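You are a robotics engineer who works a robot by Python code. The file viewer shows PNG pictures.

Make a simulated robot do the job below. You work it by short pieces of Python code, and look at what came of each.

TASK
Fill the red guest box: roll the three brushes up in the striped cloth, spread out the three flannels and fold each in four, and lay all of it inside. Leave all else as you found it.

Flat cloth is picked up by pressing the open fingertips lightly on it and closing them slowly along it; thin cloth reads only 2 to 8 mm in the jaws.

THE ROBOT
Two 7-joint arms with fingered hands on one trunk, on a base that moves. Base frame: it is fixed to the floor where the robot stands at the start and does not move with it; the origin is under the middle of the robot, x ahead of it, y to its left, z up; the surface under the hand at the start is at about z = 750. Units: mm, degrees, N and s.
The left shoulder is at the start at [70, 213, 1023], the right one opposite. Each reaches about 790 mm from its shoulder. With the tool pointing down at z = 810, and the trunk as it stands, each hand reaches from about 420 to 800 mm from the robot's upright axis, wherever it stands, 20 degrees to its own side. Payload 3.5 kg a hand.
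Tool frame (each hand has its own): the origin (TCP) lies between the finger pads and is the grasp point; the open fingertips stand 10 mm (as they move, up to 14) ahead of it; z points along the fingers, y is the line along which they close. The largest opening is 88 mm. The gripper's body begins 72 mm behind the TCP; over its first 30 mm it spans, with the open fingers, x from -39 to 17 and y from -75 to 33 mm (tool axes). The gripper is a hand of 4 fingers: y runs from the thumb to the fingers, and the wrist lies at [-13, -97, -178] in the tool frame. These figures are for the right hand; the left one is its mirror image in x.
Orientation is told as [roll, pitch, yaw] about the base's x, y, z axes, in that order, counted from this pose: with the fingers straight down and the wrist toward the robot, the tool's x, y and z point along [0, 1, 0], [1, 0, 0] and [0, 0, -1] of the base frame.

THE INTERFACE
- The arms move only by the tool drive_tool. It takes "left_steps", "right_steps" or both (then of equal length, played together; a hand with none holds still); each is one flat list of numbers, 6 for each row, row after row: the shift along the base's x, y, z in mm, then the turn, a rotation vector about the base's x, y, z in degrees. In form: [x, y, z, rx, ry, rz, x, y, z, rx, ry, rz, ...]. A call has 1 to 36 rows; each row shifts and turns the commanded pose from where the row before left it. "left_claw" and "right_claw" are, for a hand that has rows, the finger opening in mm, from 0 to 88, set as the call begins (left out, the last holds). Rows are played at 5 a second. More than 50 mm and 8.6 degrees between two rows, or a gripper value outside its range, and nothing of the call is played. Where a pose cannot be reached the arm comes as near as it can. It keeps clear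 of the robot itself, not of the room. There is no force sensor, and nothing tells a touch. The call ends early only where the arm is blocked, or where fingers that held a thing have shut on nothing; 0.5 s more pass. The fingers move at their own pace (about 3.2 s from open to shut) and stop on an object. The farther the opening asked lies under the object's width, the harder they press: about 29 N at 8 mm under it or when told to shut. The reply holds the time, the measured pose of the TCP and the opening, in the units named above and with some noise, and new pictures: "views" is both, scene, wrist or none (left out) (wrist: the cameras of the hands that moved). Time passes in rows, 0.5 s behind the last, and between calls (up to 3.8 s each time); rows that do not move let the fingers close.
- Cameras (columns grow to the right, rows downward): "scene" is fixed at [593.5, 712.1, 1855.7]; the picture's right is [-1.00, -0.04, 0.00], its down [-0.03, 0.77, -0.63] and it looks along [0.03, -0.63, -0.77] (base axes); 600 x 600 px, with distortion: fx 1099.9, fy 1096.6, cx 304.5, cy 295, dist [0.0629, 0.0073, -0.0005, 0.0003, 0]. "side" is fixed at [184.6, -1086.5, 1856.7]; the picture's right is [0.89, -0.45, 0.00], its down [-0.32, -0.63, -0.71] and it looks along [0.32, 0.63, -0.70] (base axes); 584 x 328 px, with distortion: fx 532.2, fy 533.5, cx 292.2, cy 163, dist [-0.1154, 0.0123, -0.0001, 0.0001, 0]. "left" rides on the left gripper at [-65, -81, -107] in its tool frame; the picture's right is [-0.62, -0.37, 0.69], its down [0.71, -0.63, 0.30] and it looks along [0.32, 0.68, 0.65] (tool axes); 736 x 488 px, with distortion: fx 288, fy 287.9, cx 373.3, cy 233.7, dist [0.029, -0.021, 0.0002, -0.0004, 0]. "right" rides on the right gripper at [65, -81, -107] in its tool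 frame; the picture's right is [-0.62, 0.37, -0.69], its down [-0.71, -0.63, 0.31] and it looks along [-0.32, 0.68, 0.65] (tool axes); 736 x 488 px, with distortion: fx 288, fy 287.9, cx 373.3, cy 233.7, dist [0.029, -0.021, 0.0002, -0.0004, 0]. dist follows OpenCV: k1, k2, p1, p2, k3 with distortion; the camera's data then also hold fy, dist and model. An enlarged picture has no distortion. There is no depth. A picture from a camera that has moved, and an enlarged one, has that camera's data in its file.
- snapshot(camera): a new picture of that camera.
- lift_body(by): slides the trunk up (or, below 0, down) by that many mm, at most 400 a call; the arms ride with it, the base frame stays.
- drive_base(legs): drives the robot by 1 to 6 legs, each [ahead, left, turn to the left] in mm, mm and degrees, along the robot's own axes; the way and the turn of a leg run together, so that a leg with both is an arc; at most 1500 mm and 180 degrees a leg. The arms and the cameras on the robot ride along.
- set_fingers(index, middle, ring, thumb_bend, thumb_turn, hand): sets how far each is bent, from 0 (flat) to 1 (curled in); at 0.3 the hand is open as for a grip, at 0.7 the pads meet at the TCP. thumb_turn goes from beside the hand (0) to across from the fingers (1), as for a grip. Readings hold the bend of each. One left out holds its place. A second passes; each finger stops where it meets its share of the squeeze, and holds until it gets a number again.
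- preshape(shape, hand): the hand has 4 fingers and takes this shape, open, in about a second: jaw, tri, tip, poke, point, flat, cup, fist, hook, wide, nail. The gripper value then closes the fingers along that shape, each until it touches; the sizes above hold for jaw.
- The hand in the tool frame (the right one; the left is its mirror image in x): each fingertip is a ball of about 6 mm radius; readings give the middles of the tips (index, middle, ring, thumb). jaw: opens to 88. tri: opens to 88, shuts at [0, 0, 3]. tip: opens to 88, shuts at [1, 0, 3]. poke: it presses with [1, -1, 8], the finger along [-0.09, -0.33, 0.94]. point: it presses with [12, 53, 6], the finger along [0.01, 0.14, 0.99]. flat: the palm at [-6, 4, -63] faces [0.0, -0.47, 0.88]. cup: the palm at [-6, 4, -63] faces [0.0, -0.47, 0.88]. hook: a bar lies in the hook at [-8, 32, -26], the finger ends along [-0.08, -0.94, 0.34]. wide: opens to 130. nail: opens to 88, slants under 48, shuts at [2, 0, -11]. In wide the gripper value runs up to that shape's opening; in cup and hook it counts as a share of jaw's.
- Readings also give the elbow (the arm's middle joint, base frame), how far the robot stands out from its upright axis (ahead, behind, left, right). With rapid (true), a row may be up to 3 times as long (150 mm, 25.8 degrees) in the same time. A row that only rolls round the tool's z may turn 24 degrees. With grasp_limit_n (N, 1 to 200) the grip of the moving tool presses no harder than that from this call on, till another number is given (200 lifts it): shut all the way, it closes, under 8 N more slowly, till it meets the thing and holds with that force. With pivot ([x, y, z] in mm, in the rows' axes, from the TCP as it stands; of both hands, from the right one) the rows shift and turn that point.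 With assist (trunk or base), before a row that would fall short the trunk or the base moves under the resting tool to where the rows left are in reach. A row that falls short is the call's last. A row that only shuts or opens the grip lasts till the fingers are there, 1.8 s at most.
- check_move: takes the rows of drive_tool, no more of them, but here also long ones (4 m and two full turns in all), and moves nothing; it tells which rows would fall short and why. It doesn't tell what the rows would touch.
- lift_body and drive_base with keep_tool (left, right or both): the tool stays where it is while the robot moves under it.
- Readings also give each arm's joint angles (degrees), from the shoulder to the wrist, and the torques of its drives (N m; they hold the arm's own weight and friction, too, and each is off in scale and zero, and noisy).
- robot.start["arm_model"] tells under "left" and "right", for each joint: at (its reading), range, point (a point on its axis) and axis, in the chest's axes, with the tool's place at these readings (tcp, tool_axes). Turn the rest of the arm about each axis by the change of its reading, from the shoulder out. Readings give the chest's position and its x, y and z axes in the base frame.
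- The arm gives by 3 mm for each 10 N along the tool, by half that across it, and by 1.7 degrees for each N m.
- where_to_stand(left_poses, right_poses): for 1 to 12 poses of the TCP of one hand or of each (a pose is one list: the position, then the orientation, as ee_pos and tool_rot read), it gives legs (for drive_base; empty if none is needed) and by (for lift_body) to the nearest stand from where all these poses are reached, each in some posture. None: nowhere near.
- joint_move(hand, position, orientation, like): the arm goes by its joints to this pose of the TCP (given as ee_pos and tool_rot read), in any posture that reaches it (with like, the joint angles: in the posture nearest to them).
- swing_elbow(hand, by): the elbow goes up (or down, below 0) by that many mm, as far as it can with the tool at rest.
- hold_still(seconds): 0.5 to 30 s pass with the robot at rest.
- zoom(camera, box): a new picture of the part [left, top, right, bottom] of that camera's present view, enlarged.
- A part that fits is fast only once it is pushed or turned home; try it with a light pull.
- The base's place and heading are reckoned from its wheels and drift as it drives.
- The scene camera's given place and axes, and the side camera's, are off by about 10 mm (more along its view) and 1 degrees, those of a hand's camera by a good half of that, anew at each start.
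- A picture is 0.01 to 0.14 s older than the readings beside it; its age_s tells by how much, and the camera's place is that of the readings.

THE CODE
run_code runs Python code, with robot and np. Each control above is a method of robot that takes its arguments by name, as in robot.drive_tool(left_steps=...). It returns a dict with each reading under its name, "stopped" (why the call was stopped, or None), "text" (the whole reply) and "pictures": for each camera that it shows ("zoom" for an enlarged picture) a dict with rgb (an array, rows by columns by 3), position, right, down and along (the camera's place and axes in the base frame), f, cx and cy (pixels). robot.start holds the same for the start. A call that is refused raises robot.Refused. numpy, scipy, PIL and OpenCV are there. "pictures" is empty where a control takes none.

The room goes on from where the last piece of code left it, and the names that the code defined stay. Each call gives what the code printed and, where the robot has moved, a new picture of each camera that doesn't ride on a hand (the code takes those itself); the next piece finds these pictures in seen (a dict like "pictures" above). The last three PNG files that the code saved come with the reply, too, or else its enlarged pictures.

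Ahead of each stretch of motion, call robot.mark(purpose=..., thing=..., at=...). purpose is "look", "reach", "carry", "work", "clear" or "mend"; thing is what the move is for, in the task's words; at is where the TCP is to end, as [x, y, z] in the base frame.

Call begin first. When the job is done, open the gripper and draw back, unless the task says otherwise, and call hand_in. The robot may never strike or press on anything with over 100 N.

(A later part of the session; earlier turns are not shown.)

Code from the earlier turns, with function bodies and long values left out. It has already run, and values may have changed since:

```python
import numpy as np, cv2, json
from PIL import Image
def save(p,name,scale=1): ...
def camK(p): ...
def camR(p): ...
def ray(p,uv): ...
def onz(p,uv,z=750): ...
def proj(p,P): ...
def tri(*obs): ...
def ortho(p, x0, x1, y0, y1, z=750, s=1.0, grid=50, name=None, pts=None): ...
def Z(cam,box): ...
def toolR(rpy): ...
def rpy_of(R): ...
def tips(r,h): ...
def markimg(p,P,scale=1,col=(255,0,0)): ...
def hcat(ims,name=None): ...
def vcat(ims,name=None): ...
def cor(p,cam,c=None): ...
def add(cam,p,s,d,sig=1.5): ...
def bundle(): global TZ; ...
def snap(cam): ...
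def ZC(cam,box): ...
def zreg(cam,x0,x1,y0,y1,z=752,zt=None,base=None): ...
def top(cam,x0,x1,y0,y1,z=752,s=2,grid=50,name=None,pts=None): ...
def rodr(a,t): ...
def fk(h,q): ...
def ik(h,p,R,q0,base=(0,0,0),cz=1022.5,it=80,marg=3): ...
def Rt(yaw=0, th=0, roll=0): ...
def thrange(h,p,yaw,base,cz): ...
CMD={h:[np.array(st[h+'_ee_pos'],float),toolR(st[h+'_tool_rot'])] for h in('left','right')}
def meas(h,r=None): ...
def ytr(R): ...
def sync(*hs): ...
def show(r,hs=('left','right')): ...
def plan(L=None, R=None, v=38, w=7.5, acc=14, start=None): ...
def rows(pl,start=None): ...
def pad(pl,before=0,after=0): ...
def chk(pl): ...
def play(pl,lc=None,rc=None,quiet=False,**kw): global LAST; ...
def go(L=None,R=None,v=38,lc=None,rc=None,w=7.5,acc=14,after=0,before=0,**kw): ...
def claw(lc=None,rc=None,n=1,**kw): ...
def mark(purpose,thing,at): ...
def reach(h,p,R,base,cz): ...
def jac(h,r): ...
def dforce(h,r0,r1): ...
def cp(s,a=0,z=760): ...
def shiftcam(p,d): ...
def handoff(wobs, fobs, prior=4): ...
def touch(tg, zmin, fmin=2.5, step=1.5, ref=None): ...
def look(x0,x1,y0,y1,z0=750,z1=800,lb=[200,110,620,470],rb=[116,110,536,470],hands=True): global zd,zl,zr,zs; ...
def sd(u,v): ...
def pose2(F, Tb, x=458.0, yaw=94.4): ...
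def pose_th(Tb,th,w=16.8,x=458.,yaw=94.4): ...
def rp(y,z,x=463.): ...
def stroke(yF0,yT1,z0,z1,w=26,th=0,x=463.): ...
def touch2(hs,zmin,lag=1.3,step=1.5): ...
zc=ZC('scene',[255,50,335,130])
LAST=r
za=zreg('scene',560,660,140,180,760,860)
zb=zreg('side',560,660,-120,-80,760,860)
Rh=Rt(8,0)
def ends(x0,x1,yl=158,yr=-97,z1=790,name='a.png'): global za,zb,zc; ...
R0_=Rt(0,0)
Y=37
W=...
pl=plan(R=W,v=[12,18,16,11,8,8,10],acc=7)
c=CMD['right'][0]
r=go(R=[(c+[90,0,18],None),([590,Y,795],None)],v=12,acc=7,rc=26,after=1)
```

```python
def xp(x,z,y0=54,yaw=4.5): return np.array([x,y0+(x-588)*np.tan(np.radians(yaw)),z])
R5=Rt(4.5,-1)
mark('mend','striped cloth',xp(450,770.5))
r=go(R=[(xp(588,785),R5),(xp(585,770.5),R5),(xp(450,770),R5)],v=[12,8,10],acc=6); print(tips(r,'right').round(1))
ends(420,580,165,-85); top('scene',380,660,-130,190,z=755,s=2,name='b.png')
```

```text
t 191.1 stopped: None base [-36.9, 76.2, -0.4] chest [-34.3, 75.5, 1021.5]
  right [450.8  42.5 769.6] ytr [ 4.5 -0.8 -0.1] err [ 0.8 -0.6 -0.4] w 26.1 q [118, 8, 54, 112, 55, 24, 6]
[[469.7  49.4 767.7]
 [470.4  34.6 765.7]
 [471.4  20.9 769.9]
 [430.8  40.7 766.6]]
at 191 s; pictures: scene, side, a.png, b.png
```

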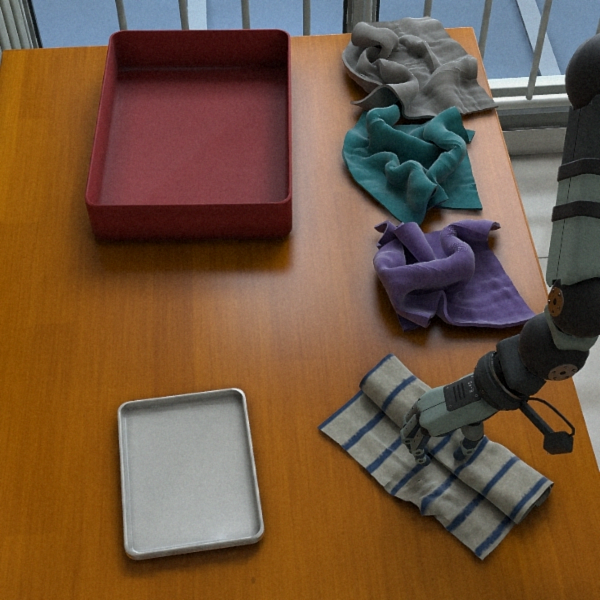

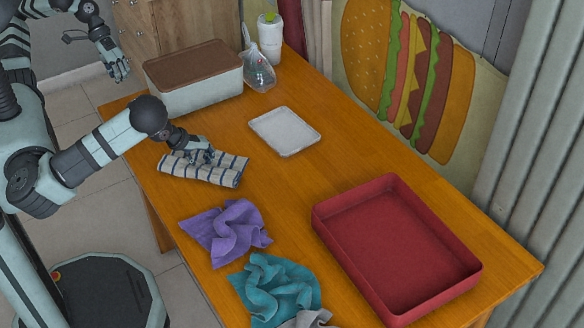

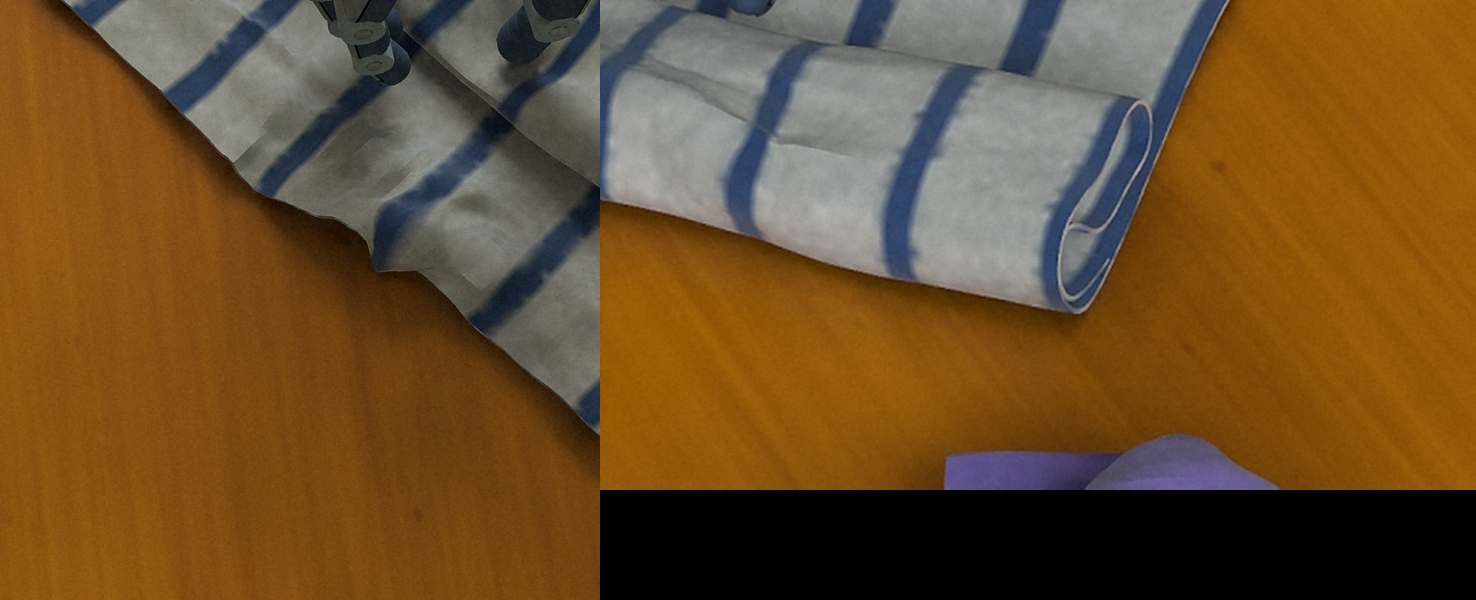

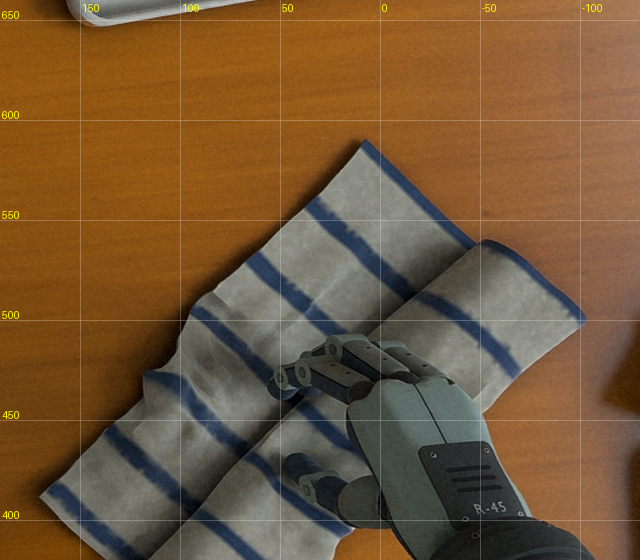

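```python
tR=np.array([552.,9,760]); tL=np.array([420.,133,760])
mark('mend','striped cloth',tR)
pl=plan(R=[([452,40,795],None),([520,15,812],Rt(40)),(tR+[0,0,24],Rt(54))],L=[([350,250,920],Rt(-45)),([410,165,840],Rt(20)),(tL+[0,0,24],Rt(41))],v=[22,30,20],acc=8); chk(pl)
r=play(pl,lc=26,rc=26)
hcat([top('left',340,640,-80,220,z=751,s=1.8),top('right',340,640,-80,220,z=751,s=1.8),top('scene',340,640,-80,220,z=751,s=1.8)],'a.png')
print(tips(r,'left').round(1),tips(r,'right').round(1))
```

```text
19 rows: every row is in reach
left fingertips at the last pose, as now bent (base frame): [[436.0, 140.0, 780.0], [427.0, 151.0, 780.0], [418.0, 161.0, 784.0], [406.0, 121.0, 782.0]]
right fingertips at the last pose, as now bent (base frame): [[559.0, 26.0, 781.0], [571.0, 18.0, 780.0], [582.0, 10.0, 784.0], [541.0, -8.0, 781.0]]
t 196.2 stopped: None base [-36.9, 76.2, -0.4] chest [-33.2, 73.4, 1021.9]
  left [419.8 132.4 783.7] ytr [41.1  0.   0.2] err [-0.2 -0.6 -0.3] w 25.2 q [126, -10, 51, 109, 71, -4, 60]
  right [552.5   7.9 783.7] ytr [54.1  0.   0.1] err [ 0.5 -1.1 -0.3] w 26.4 q [112, 22, 47, 82, 20, -16, -71]
[[437.2 140.7 779.3]
 [428.  151.5 779.9]
 [418.8 161.2 784.2]
 [404.5 119.2 781.5]] [[559.5  26.8 781.5]
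 [571.2  17.7 779.5]
 [582.2   9.6 783.7]
 [540.9  -8.5 781. ]]
at 196 s; pictures: scene, side, a.png
```

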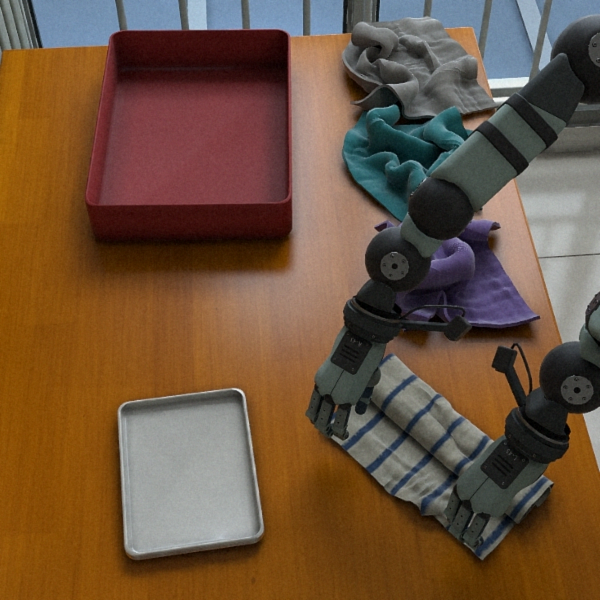

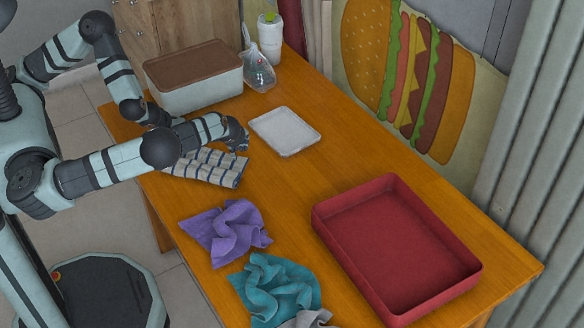

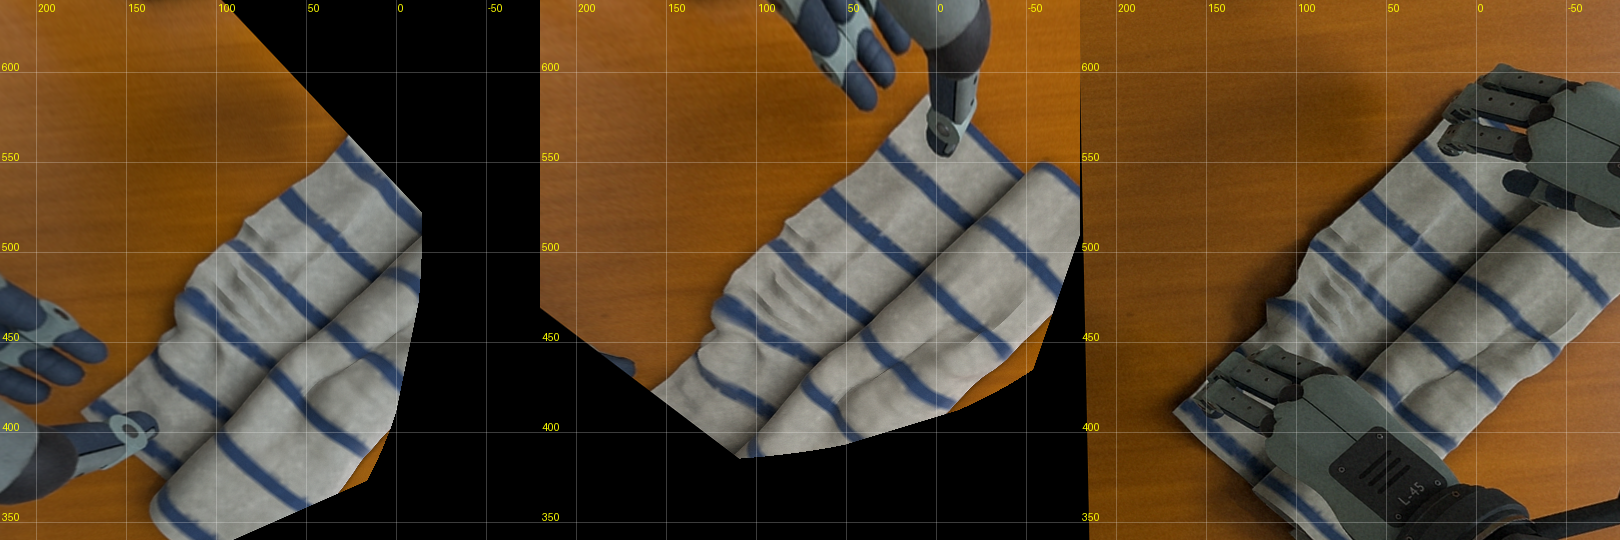

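```python
tR=np.array([549.,5,759]); tL=np.array([417.,130,759])
r=go(L=[(tL+[0,0,10],None),(tL,None)],R=[(tR+[0,0,10],None),(tR,None)],v=[13,8],acc=6); touch2(['left','right'],752,lag=1.3)
r=claw(lc=0,rc=0,n=1,grasp_limit_n=20)
zl=ZC('left',[260,170,500,400]); zr=ZC('right',[236,170,476,400]); hcat([zl,zr],'a.png')
```

```text
t 197.5 stopped: None base [-36.9, 76.2, -0.4] chest [-33.3, 73.4, 1022.0]
  left [417.  130.6 759.7] ytr [41.   0.   0.2] err [0.  0.6 0.7] w 25.2 q [122, -12, 49, 108, 70, -1, 62]
  right [549.3   4.  759.2] ytr [54.1  0.   0. ] err [ 0.3 -1.   0.2] w 26.4 q [109, 22, 46, 83, 18, -14, -72]
{'left': (759.0, 0.7), 'right': (759.0, 0.2)}
{'left': (757.5, 1.9), 'right': (757.5, 1.5)}
t 200.1 stopped: None base [-36.9, 76.2, -0.4] chest [-34.4, 73.1, 1022.0]
  left [417.  129.7 759.9] ytr [41.1 -0.1  0.1] err [ 0.  -0.3  2.4] w 0.0 q [122, -12, 49, 108, 70, -1, 62]
  right [548.9   4.  760.8] ytr [54.1 -0.1  0. ] err [-0.1 -1.   3.3] w 0.0 q [109, 22, 46, 82, 18, -14, -72]
at 200 s; pictures: scene, side, a.png
```

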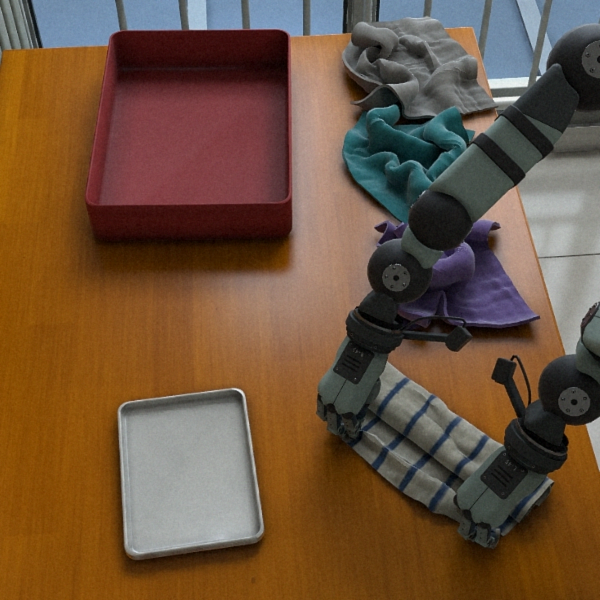

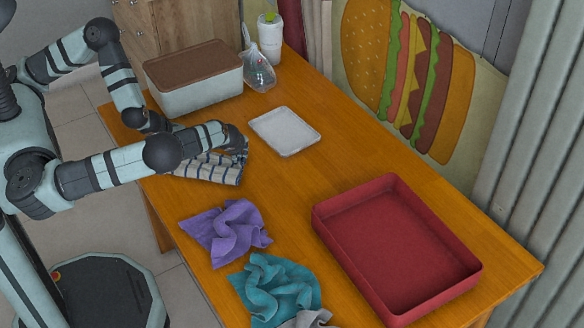

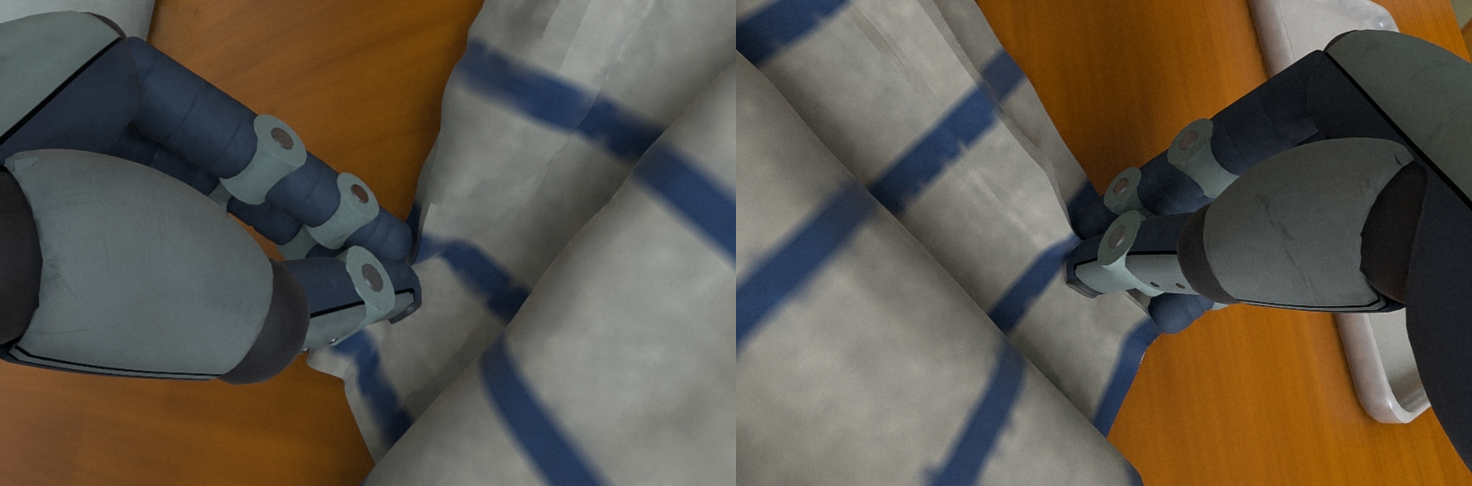

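```python
mark('mend','striped cloth',[470,-51,875])
RL=Rt(-5.5);RRr=Rt(7.5)
pl=plan(L=[([421,132,766],None),([490,143,767],Rt(18)),([552,131,768],RL),([530,131,810],RL),([470,131,875],RL)],
        R=[([551,2,766],None),([556,-27,767],Rt(31)),([552,-51,768],RRr),([530,-51,810],RRr),([470,-51,875],RRr)],v=[8,18,18,14,14],acc=6); chk(pl)
r=play(pl)
ends(380,500,162,-82,830); look(360,520,-100,180,750,880,hands=False)
```

```text
21 rows: every row is in reach
left fingertips at the last pose, as now bent (base frame): [[470.0, 126.0, 872.0], [472.0, 139.0, 871.0], [470.0, 154.0, 875.0], [462.0, 133.0, 872.0]]
right fingertips at the last pose, as now bent (base frame): [[474.0, -45.0, 871.0], [472.0, -59.0, 871.0], [472.0, -75.0, 875.0], [465.0, -52.0, 870.0]]
t 204.8 stopped: None base [-36.9, 76.2, -0.4] chest [-33.5, 73.8, 1022.2]
  left [470.3 131.1 874.9] ytr [-5.8  0.1  0.1] err [ 0.3  0.1 -0.1] w 0.0 q [142, 9, 43, 114, 41, 3, 3]
  right [470.8 -51.6 874.4] ytr [ 7.5 -0.1  0. ] err [ 0.8 -0.6 -0.6] w 0.0 q [131, 31, 57, 117, 55, 9, -15]
at 205 s; pictures: scene, side, a.png, b.png
```

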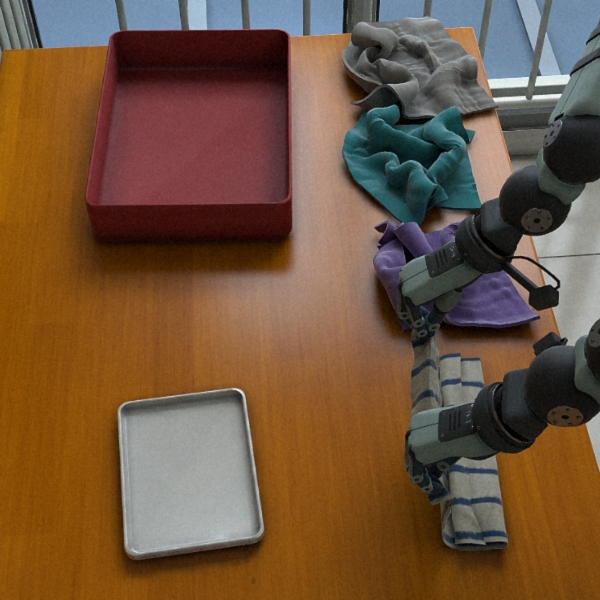

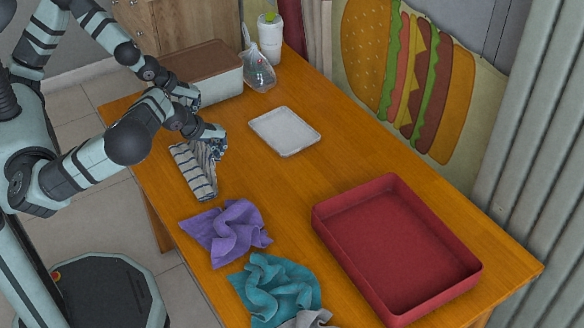

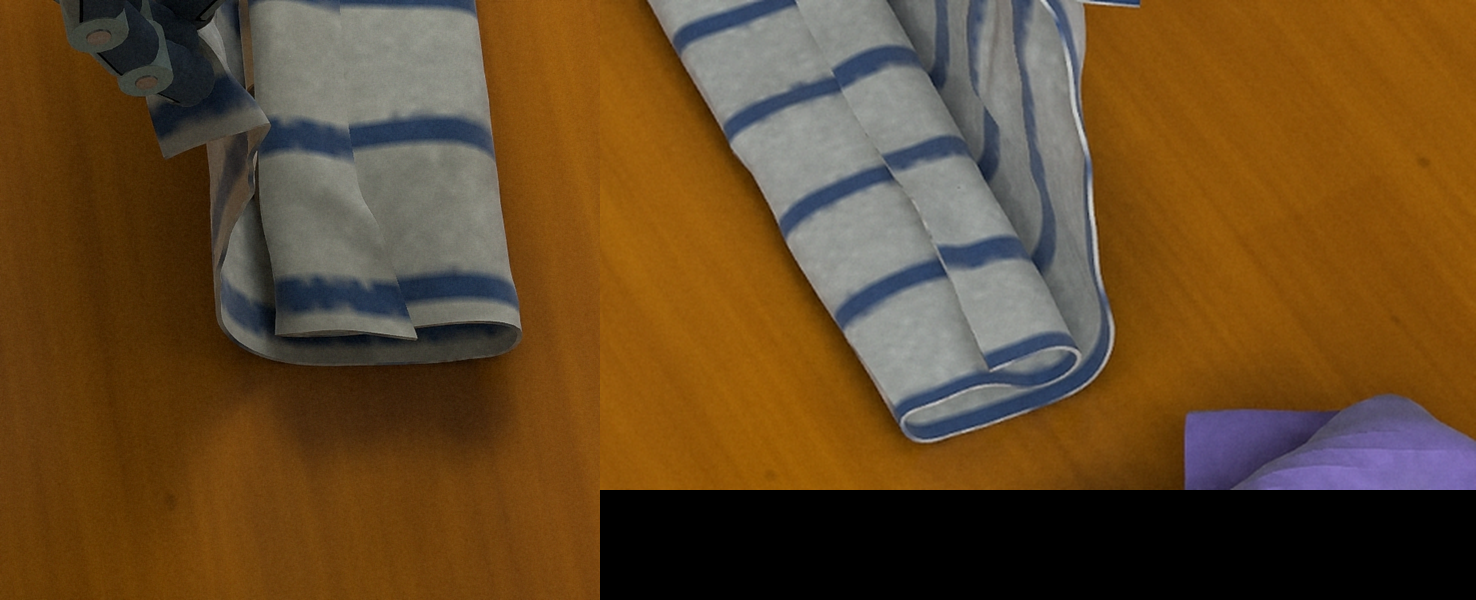

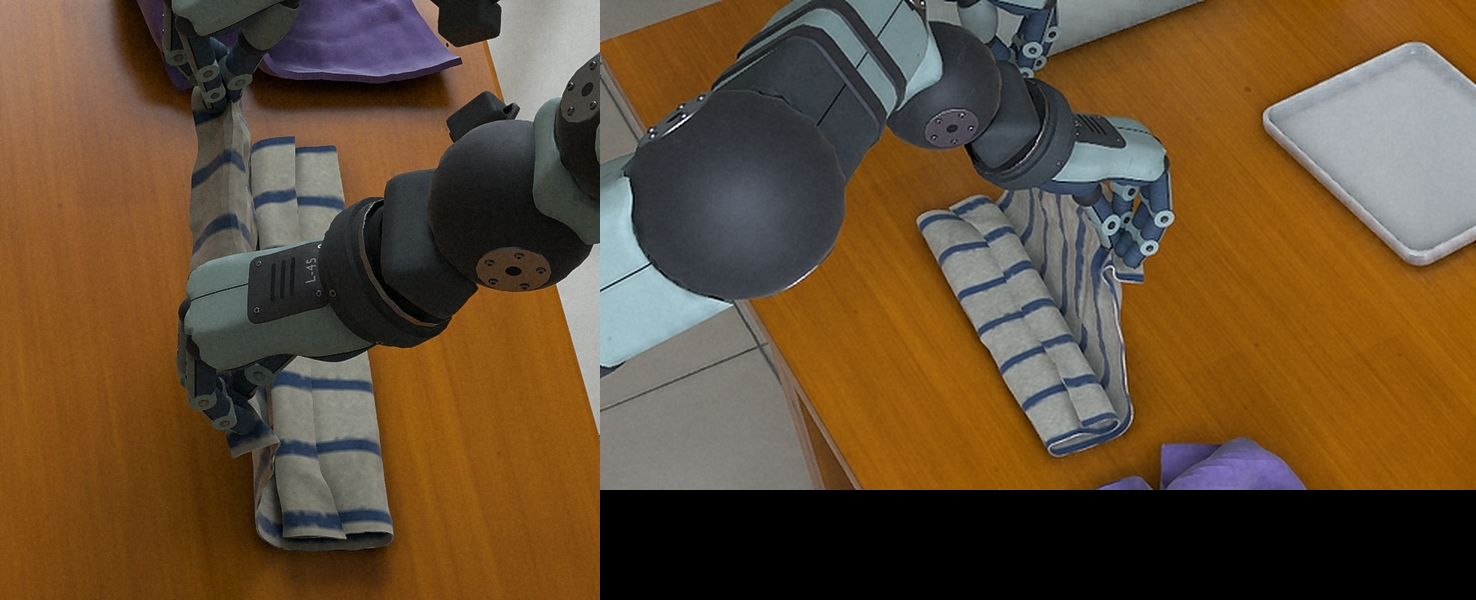

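```python
zl=snap('left'); zr=snap('right'); hcat([zl,zr],'a.png')
hcat([top('left',360,500,-110,190,z=762,s=2.4),top('right',360,500,-110,190,z=762,s=2.4)],'b.png')
zd=zreg('side',380,460,-90,160,750,780); save(zd,'c.png',2)
```

```text
at 205 s; pictures: a.png, b.png, c.png
```

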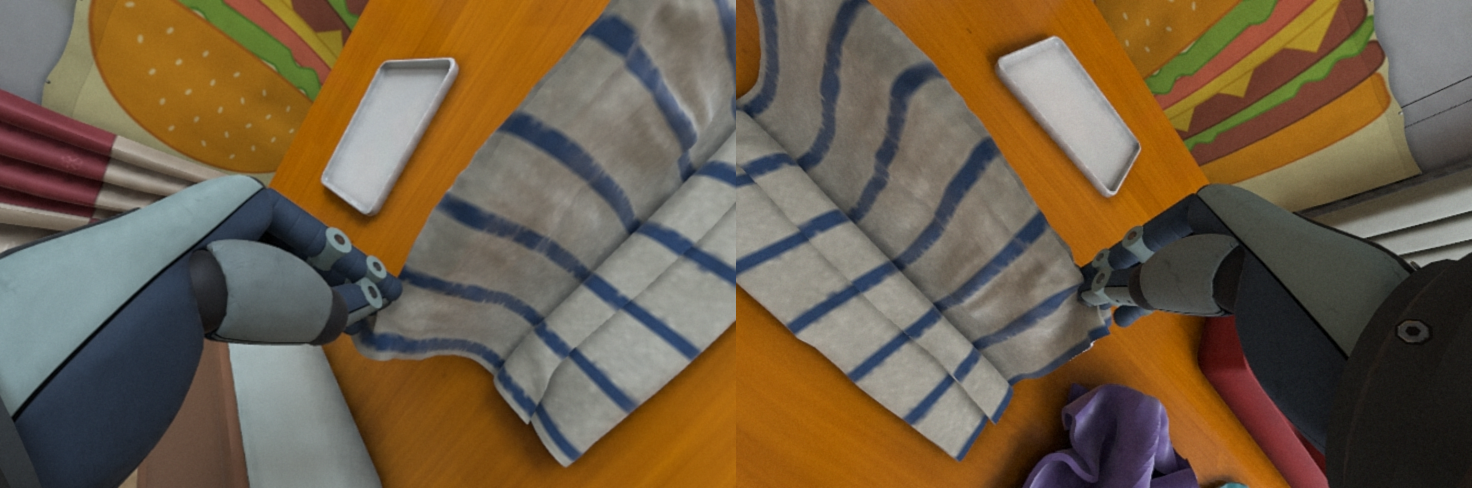

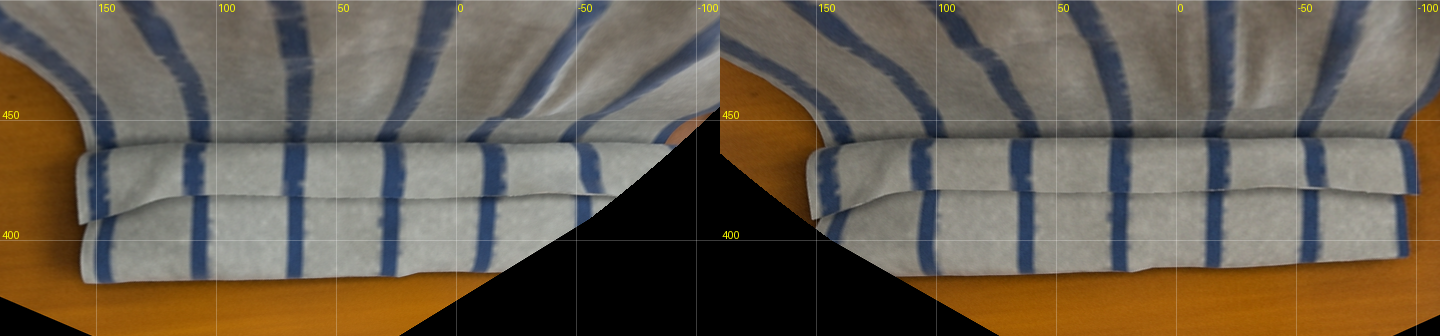

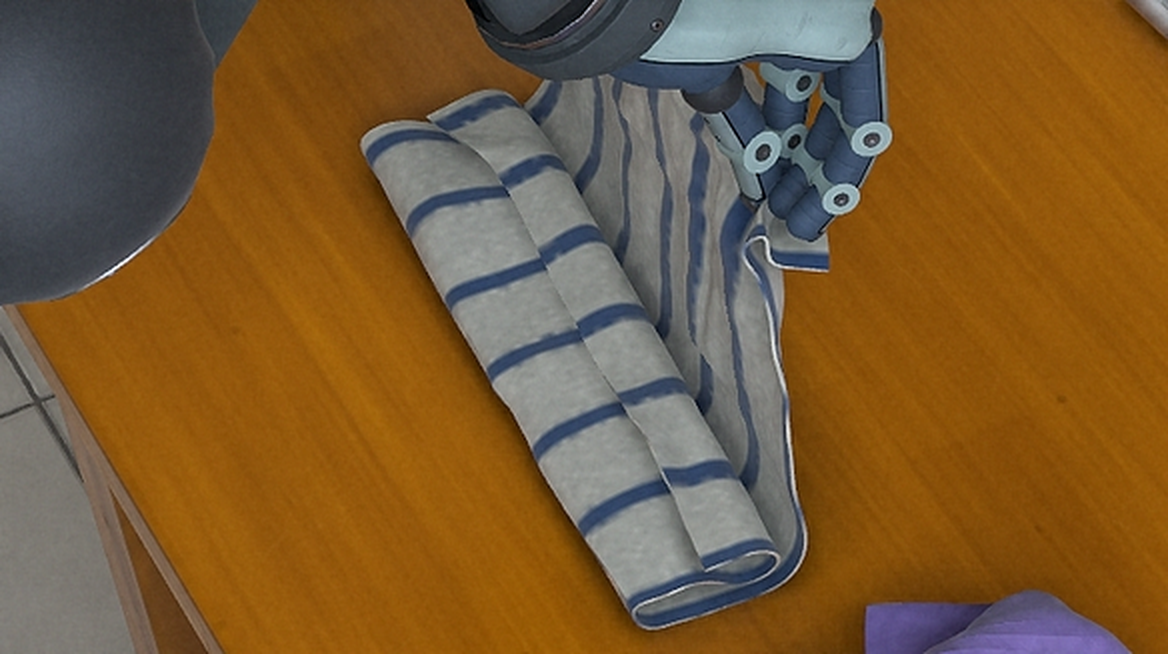

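```python
mark('mend','striped cloth',[598,-51,760])
r=go(L=[([545,131,825],None),([594,131,775],None),([598,131,759],None)],R=[([545,-51,825],None),([594,-51,775],None),([598,-51,759],None)],v=[18,16,8],acc=6)
r=play({'left':[(np.array([598+3.5*k,131,759.]),RL) for k in range(1,5)],'right':[(np.array([598+3.5*k,-51,759.]),RRr) for k in range(1,5)]},lc=27,rc=27,quiet=True)
Y=37
pl=plan(L=[([610,131,790],None),([500,200,880],Rt(-30)),([400,260,930],Rt(-55)),([330,285,950],Rt(-65))],R=[([610,-51,790],None),([520,-20,830],Rt(3)),([420,25,820],Rt(0)),([394,Y,797],Rt(0))],v=[16,32,32,22],acc=9); chk(pl)
r=play({h:x[:3] for h,x in pl.items()},quiet=True); r=play({h:x[3:] for h,x in pl.items()},rc=60)
ends(380,480,155,-94,790); hcat([top('scene',360,660,-120,190,z=757,s=2),top('right',360,660,-120,190,z=760,s=2)],'b.png')
```

```text
t 208.9 stopped: None base [-36.9, 76.2, -0.4] chest [-33.8, 73.9, 1021.8]
  left [598.2 131.4 759.2] ytr [-5.7  0.1  0.2] err [0.2 0.4 0.2] w 0.0 q [115, 0, 33, 77, 29, 1, -12]
  right [599.4 -50.8 762.5] ytr [ 7.3 -0.3  0. ] err [1.4 0.2 3.5] w 0.0 q [109, 19, 50, 79, 38, 8, -34]
18 rows: every row is in reach
left fingertips at the last pose, as now bent (base frame): [[334.0, 266.0, 947.0], [346.0, 272.0, 947.0], [360.0, 277.0, 950.0], [322.0, 303.0, 947.0]]
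right fingertips at the last pose, as now bent (base frame): [[410.0, 41.0, 794.0], [414.0, 27.0, 794.0], [413.0, 13.0, 796.0], [391.0, 38.0, 798.0]]
t 215.5 stopped: None base [-36.9, 76.2, -0.4] chest [-34.3, 75.1, 1021.9]
  left [330.4 284.6 950.5] ytr [-65.1  -0.1   0.1] err [ 0.4 -0.4  0.5] w 27.0 q [170, 67, 35, 130, 48, -35, -81]
  right [394.8  36.  796.7] ytr [ 0.1  0.  -0.1] err [ 0.8 -1.  -0.3] w 59.7 q [122, 7, 61, 125, 68, 21, 25]
at 216 s; pictures: scene, side, a.png, b.png
```

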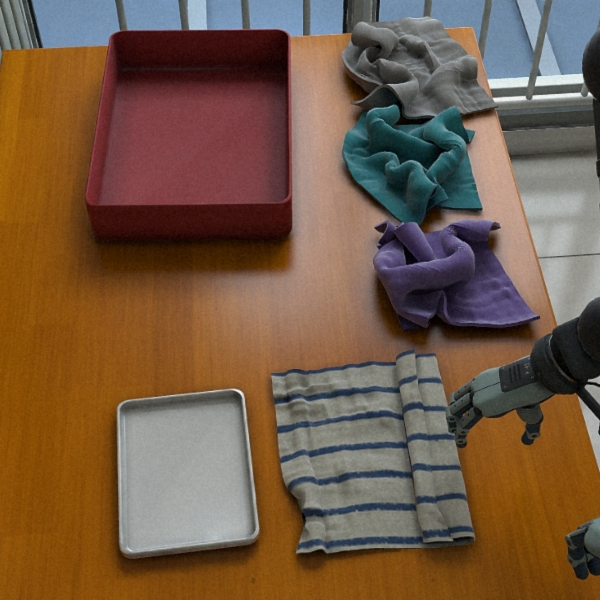

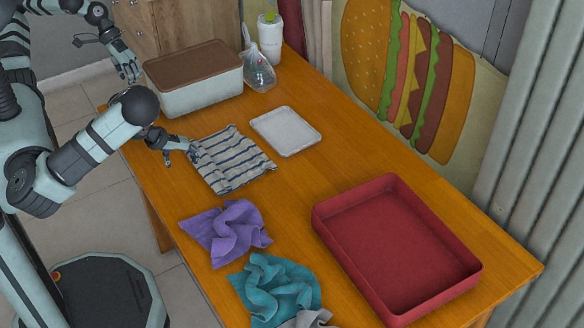

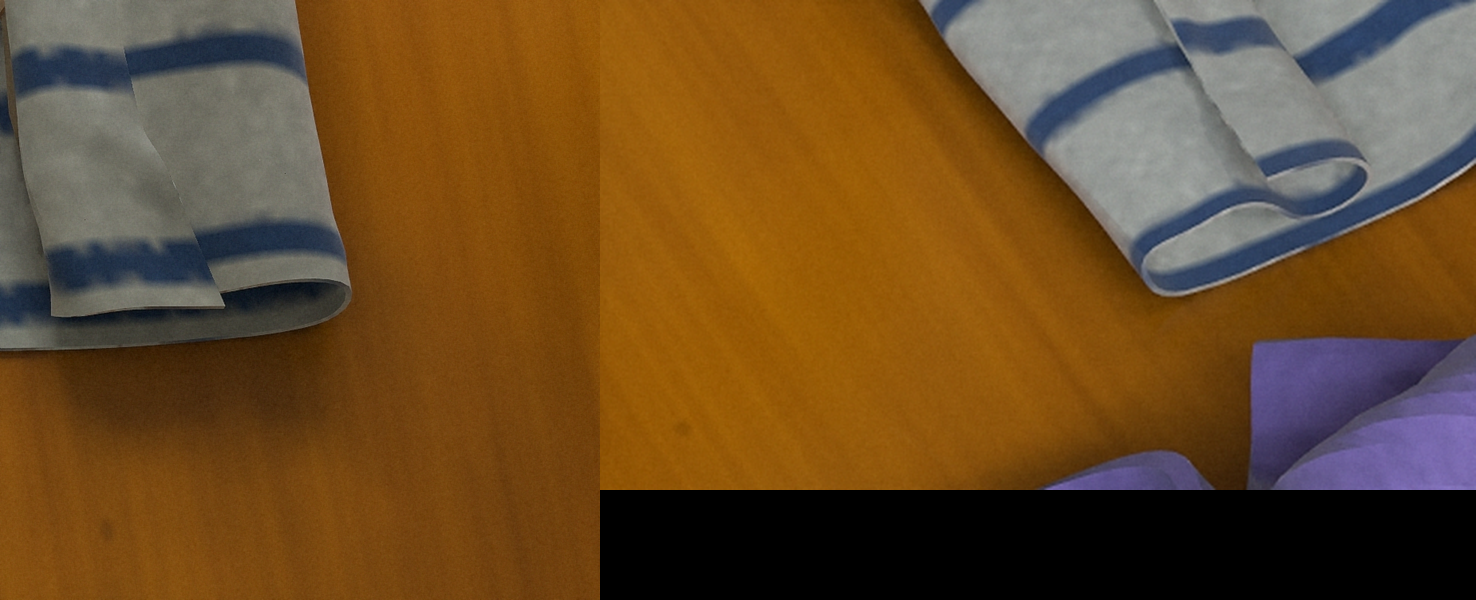

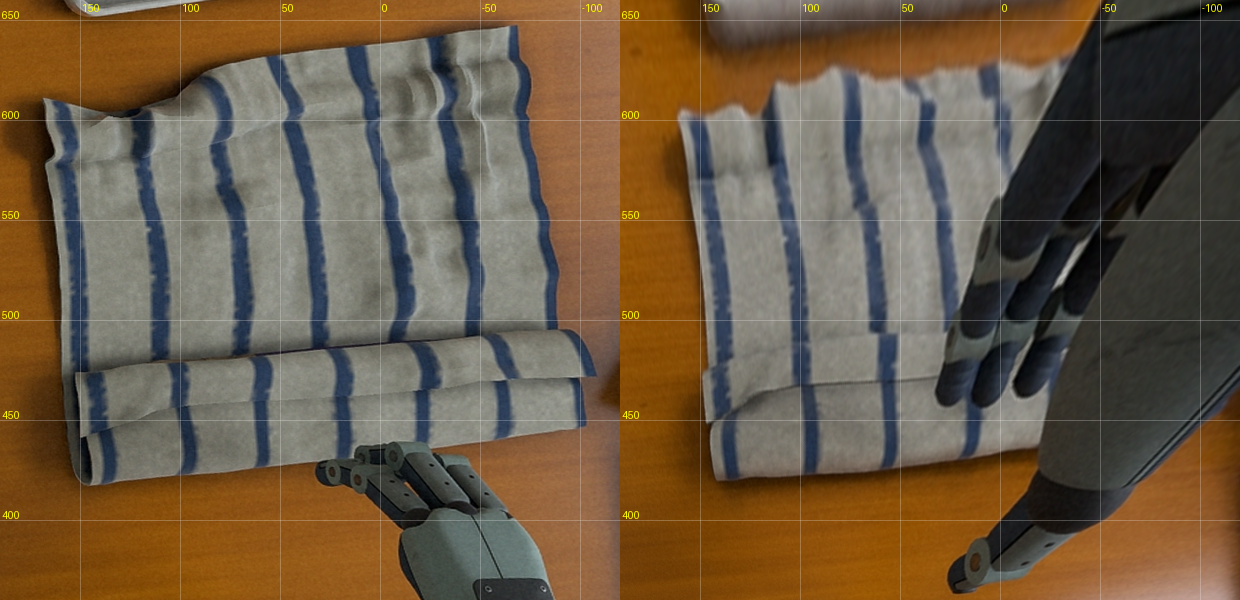

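```python
look(400,680,-120,180,750,790)
top('scene',380,700,-140,200,z=752,s=3,name='c.png')
```

```text
at 216 s; pictures: a.png, b.png, c.png
```

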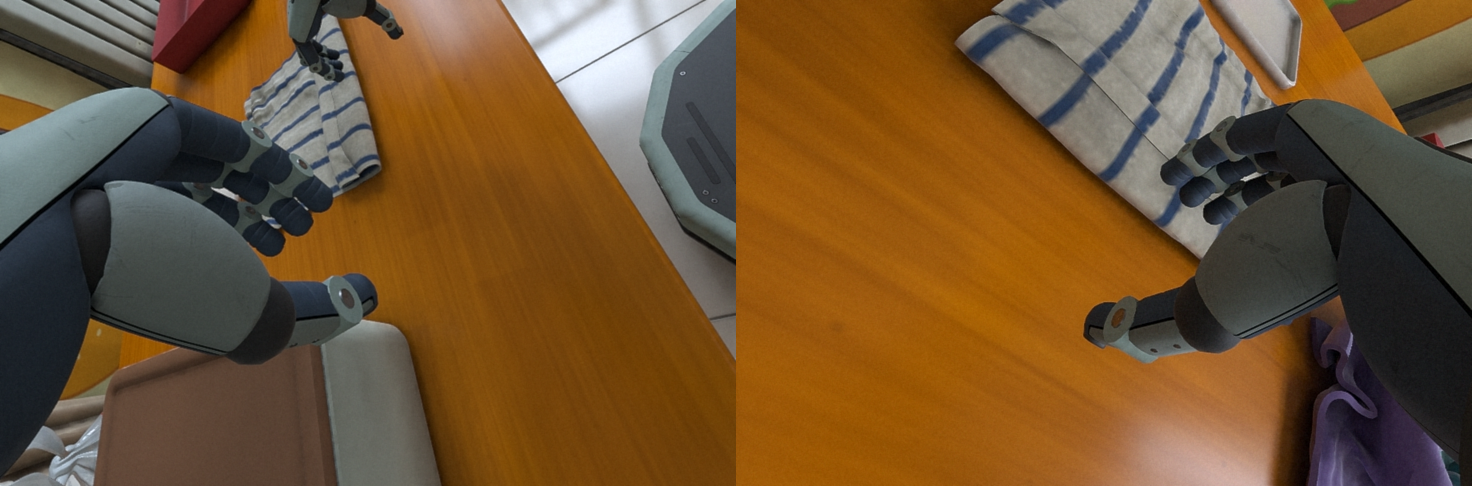

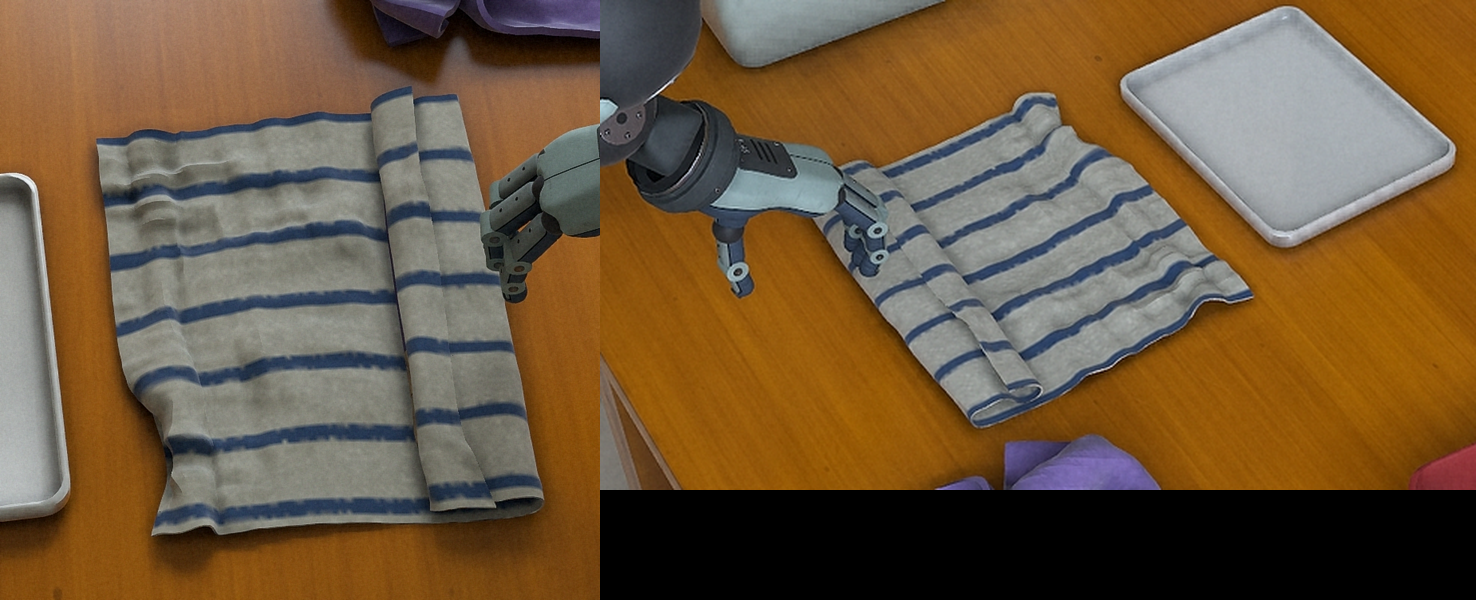

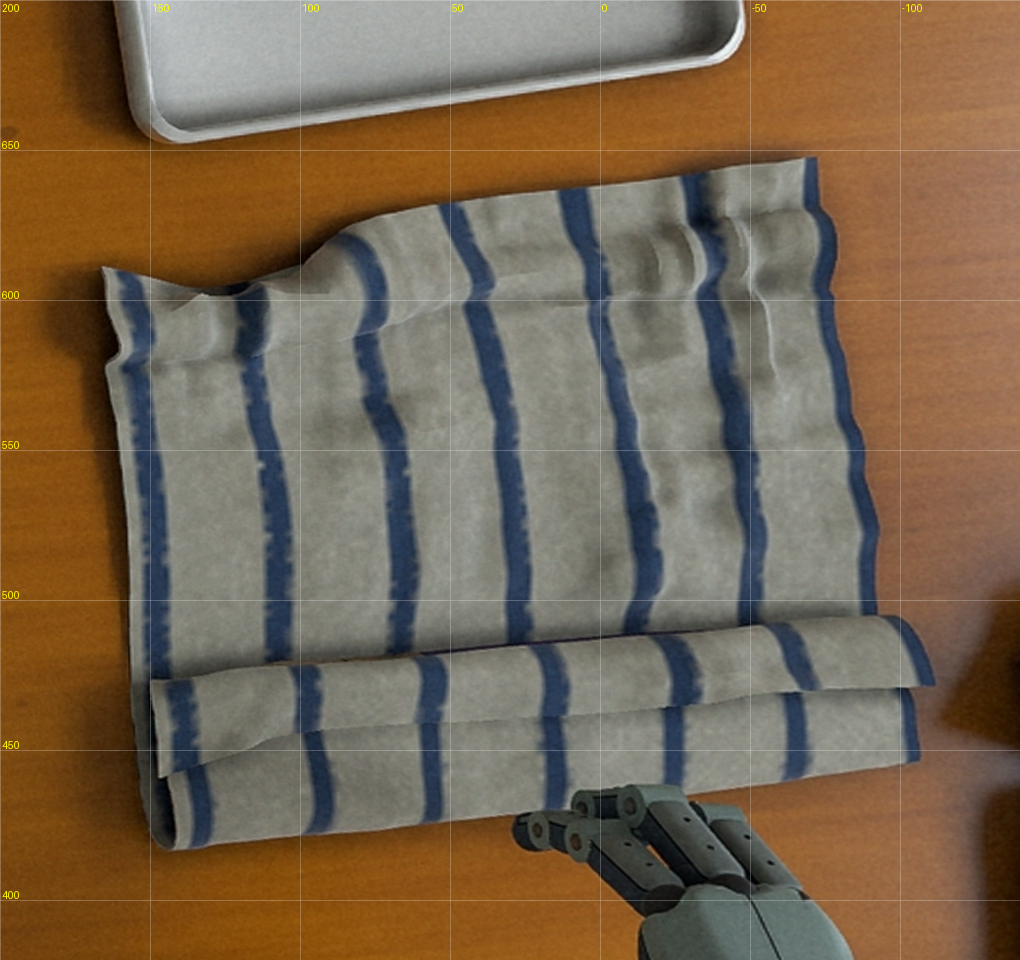

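```python
z1=zreg('scene',450,510,-50,90,750,775); z2=zreg('side',450,510,-110,60,750,775)
hcat([z1,Image.fromarray(z2['rgb']).resize((876,490),Image.LANCZOS)],'b.png')
ends(410,510,152,-100,780)
```

```text
at 216 s; pictures: b.png, a.png
```

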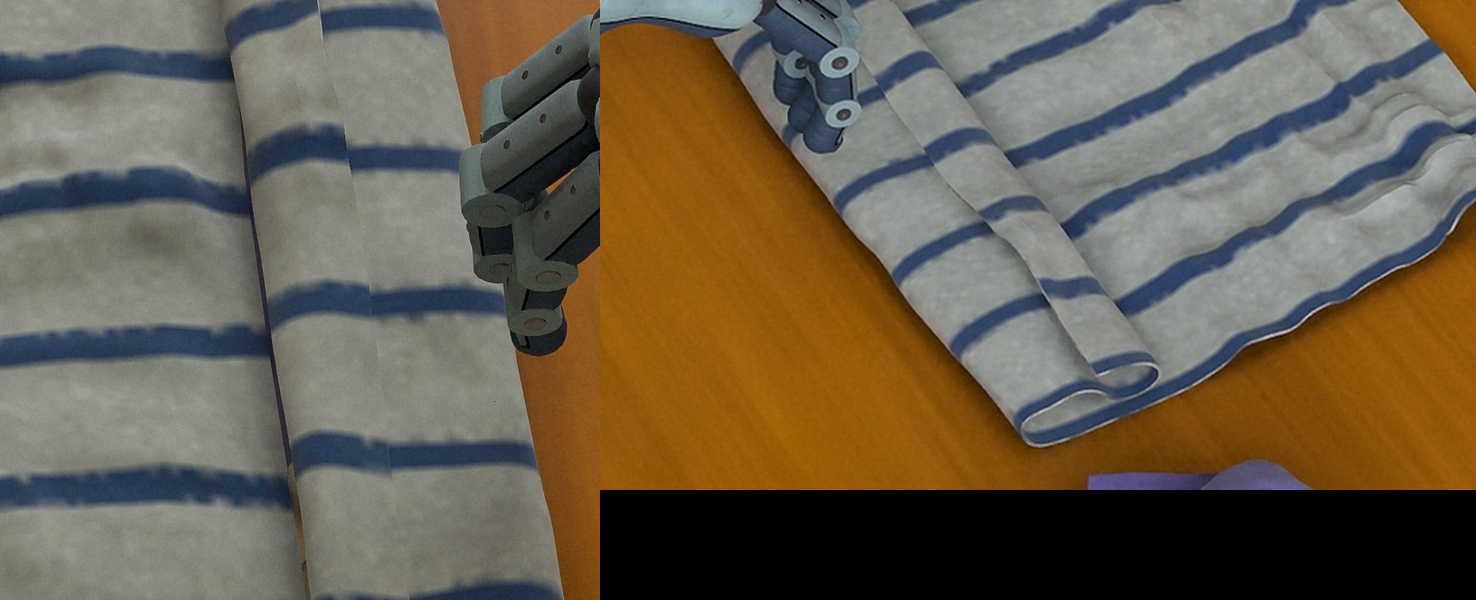

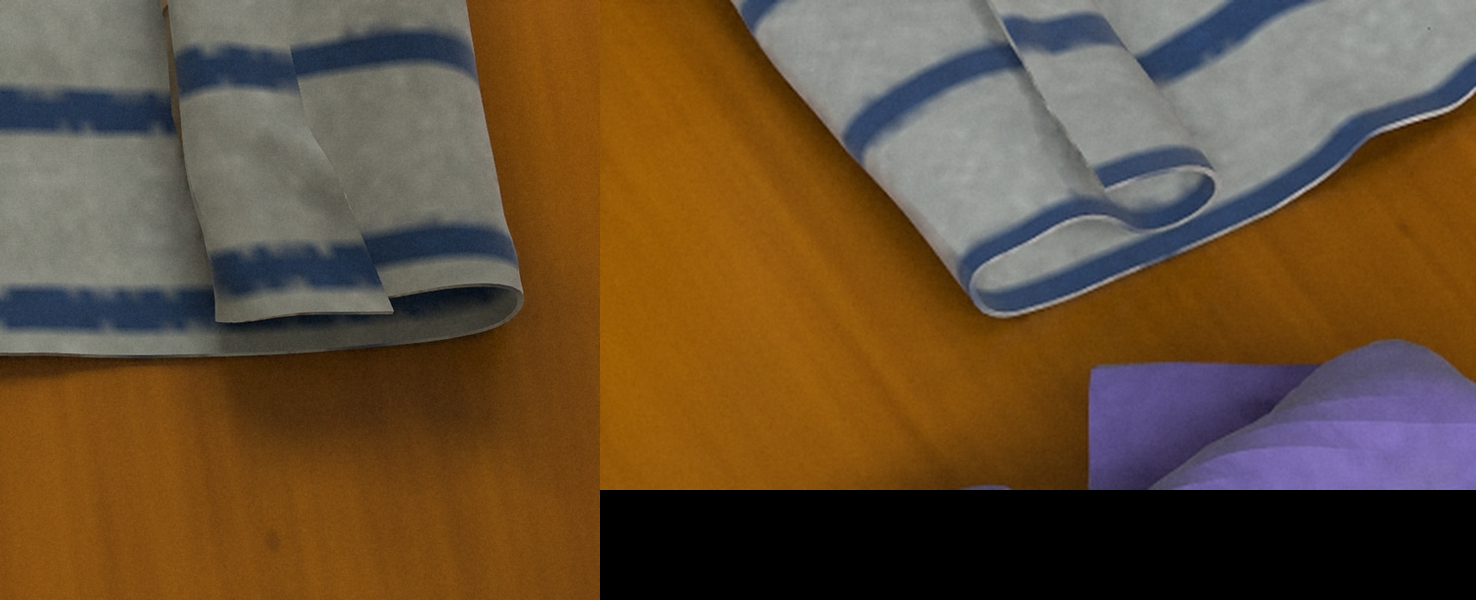

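```python
Y=6.6; D=np.array([np.cos(np.radians(Y)),np.sin(np.radians(Y)),0])
p0=np.array([400.5,27,773.])
mark('mend','striped cloth',p0+D*34)
go(R=[(p0+[-3,1,8],Rt(Y)),(p0,Rt(Y))],v=[20,8])
touch2(['right'],768.5,lag=1.0)
look(400,540,-120,170,750,790)
```

```text
t 216.6 stopped: None base [-36.9, 76.2, -0.4] chest [-34.3, 75.4, 1021.9]
  right [401.7  26.5 772.6] ytr [ 6.5 -0.2 -0.3] err [ 1.2 -0.5 -0.4] w 59.7 q [118, 12, 58, 125, 62, 28, 13]
{'right': (773.0, -0.4)}
{'right': (771.5, -0.6)}
{'right': (770.0, -0.6)}
{'right': (768.5, -0.2)}
at 218 s; pictures: scene, side, a.png, b.png
```

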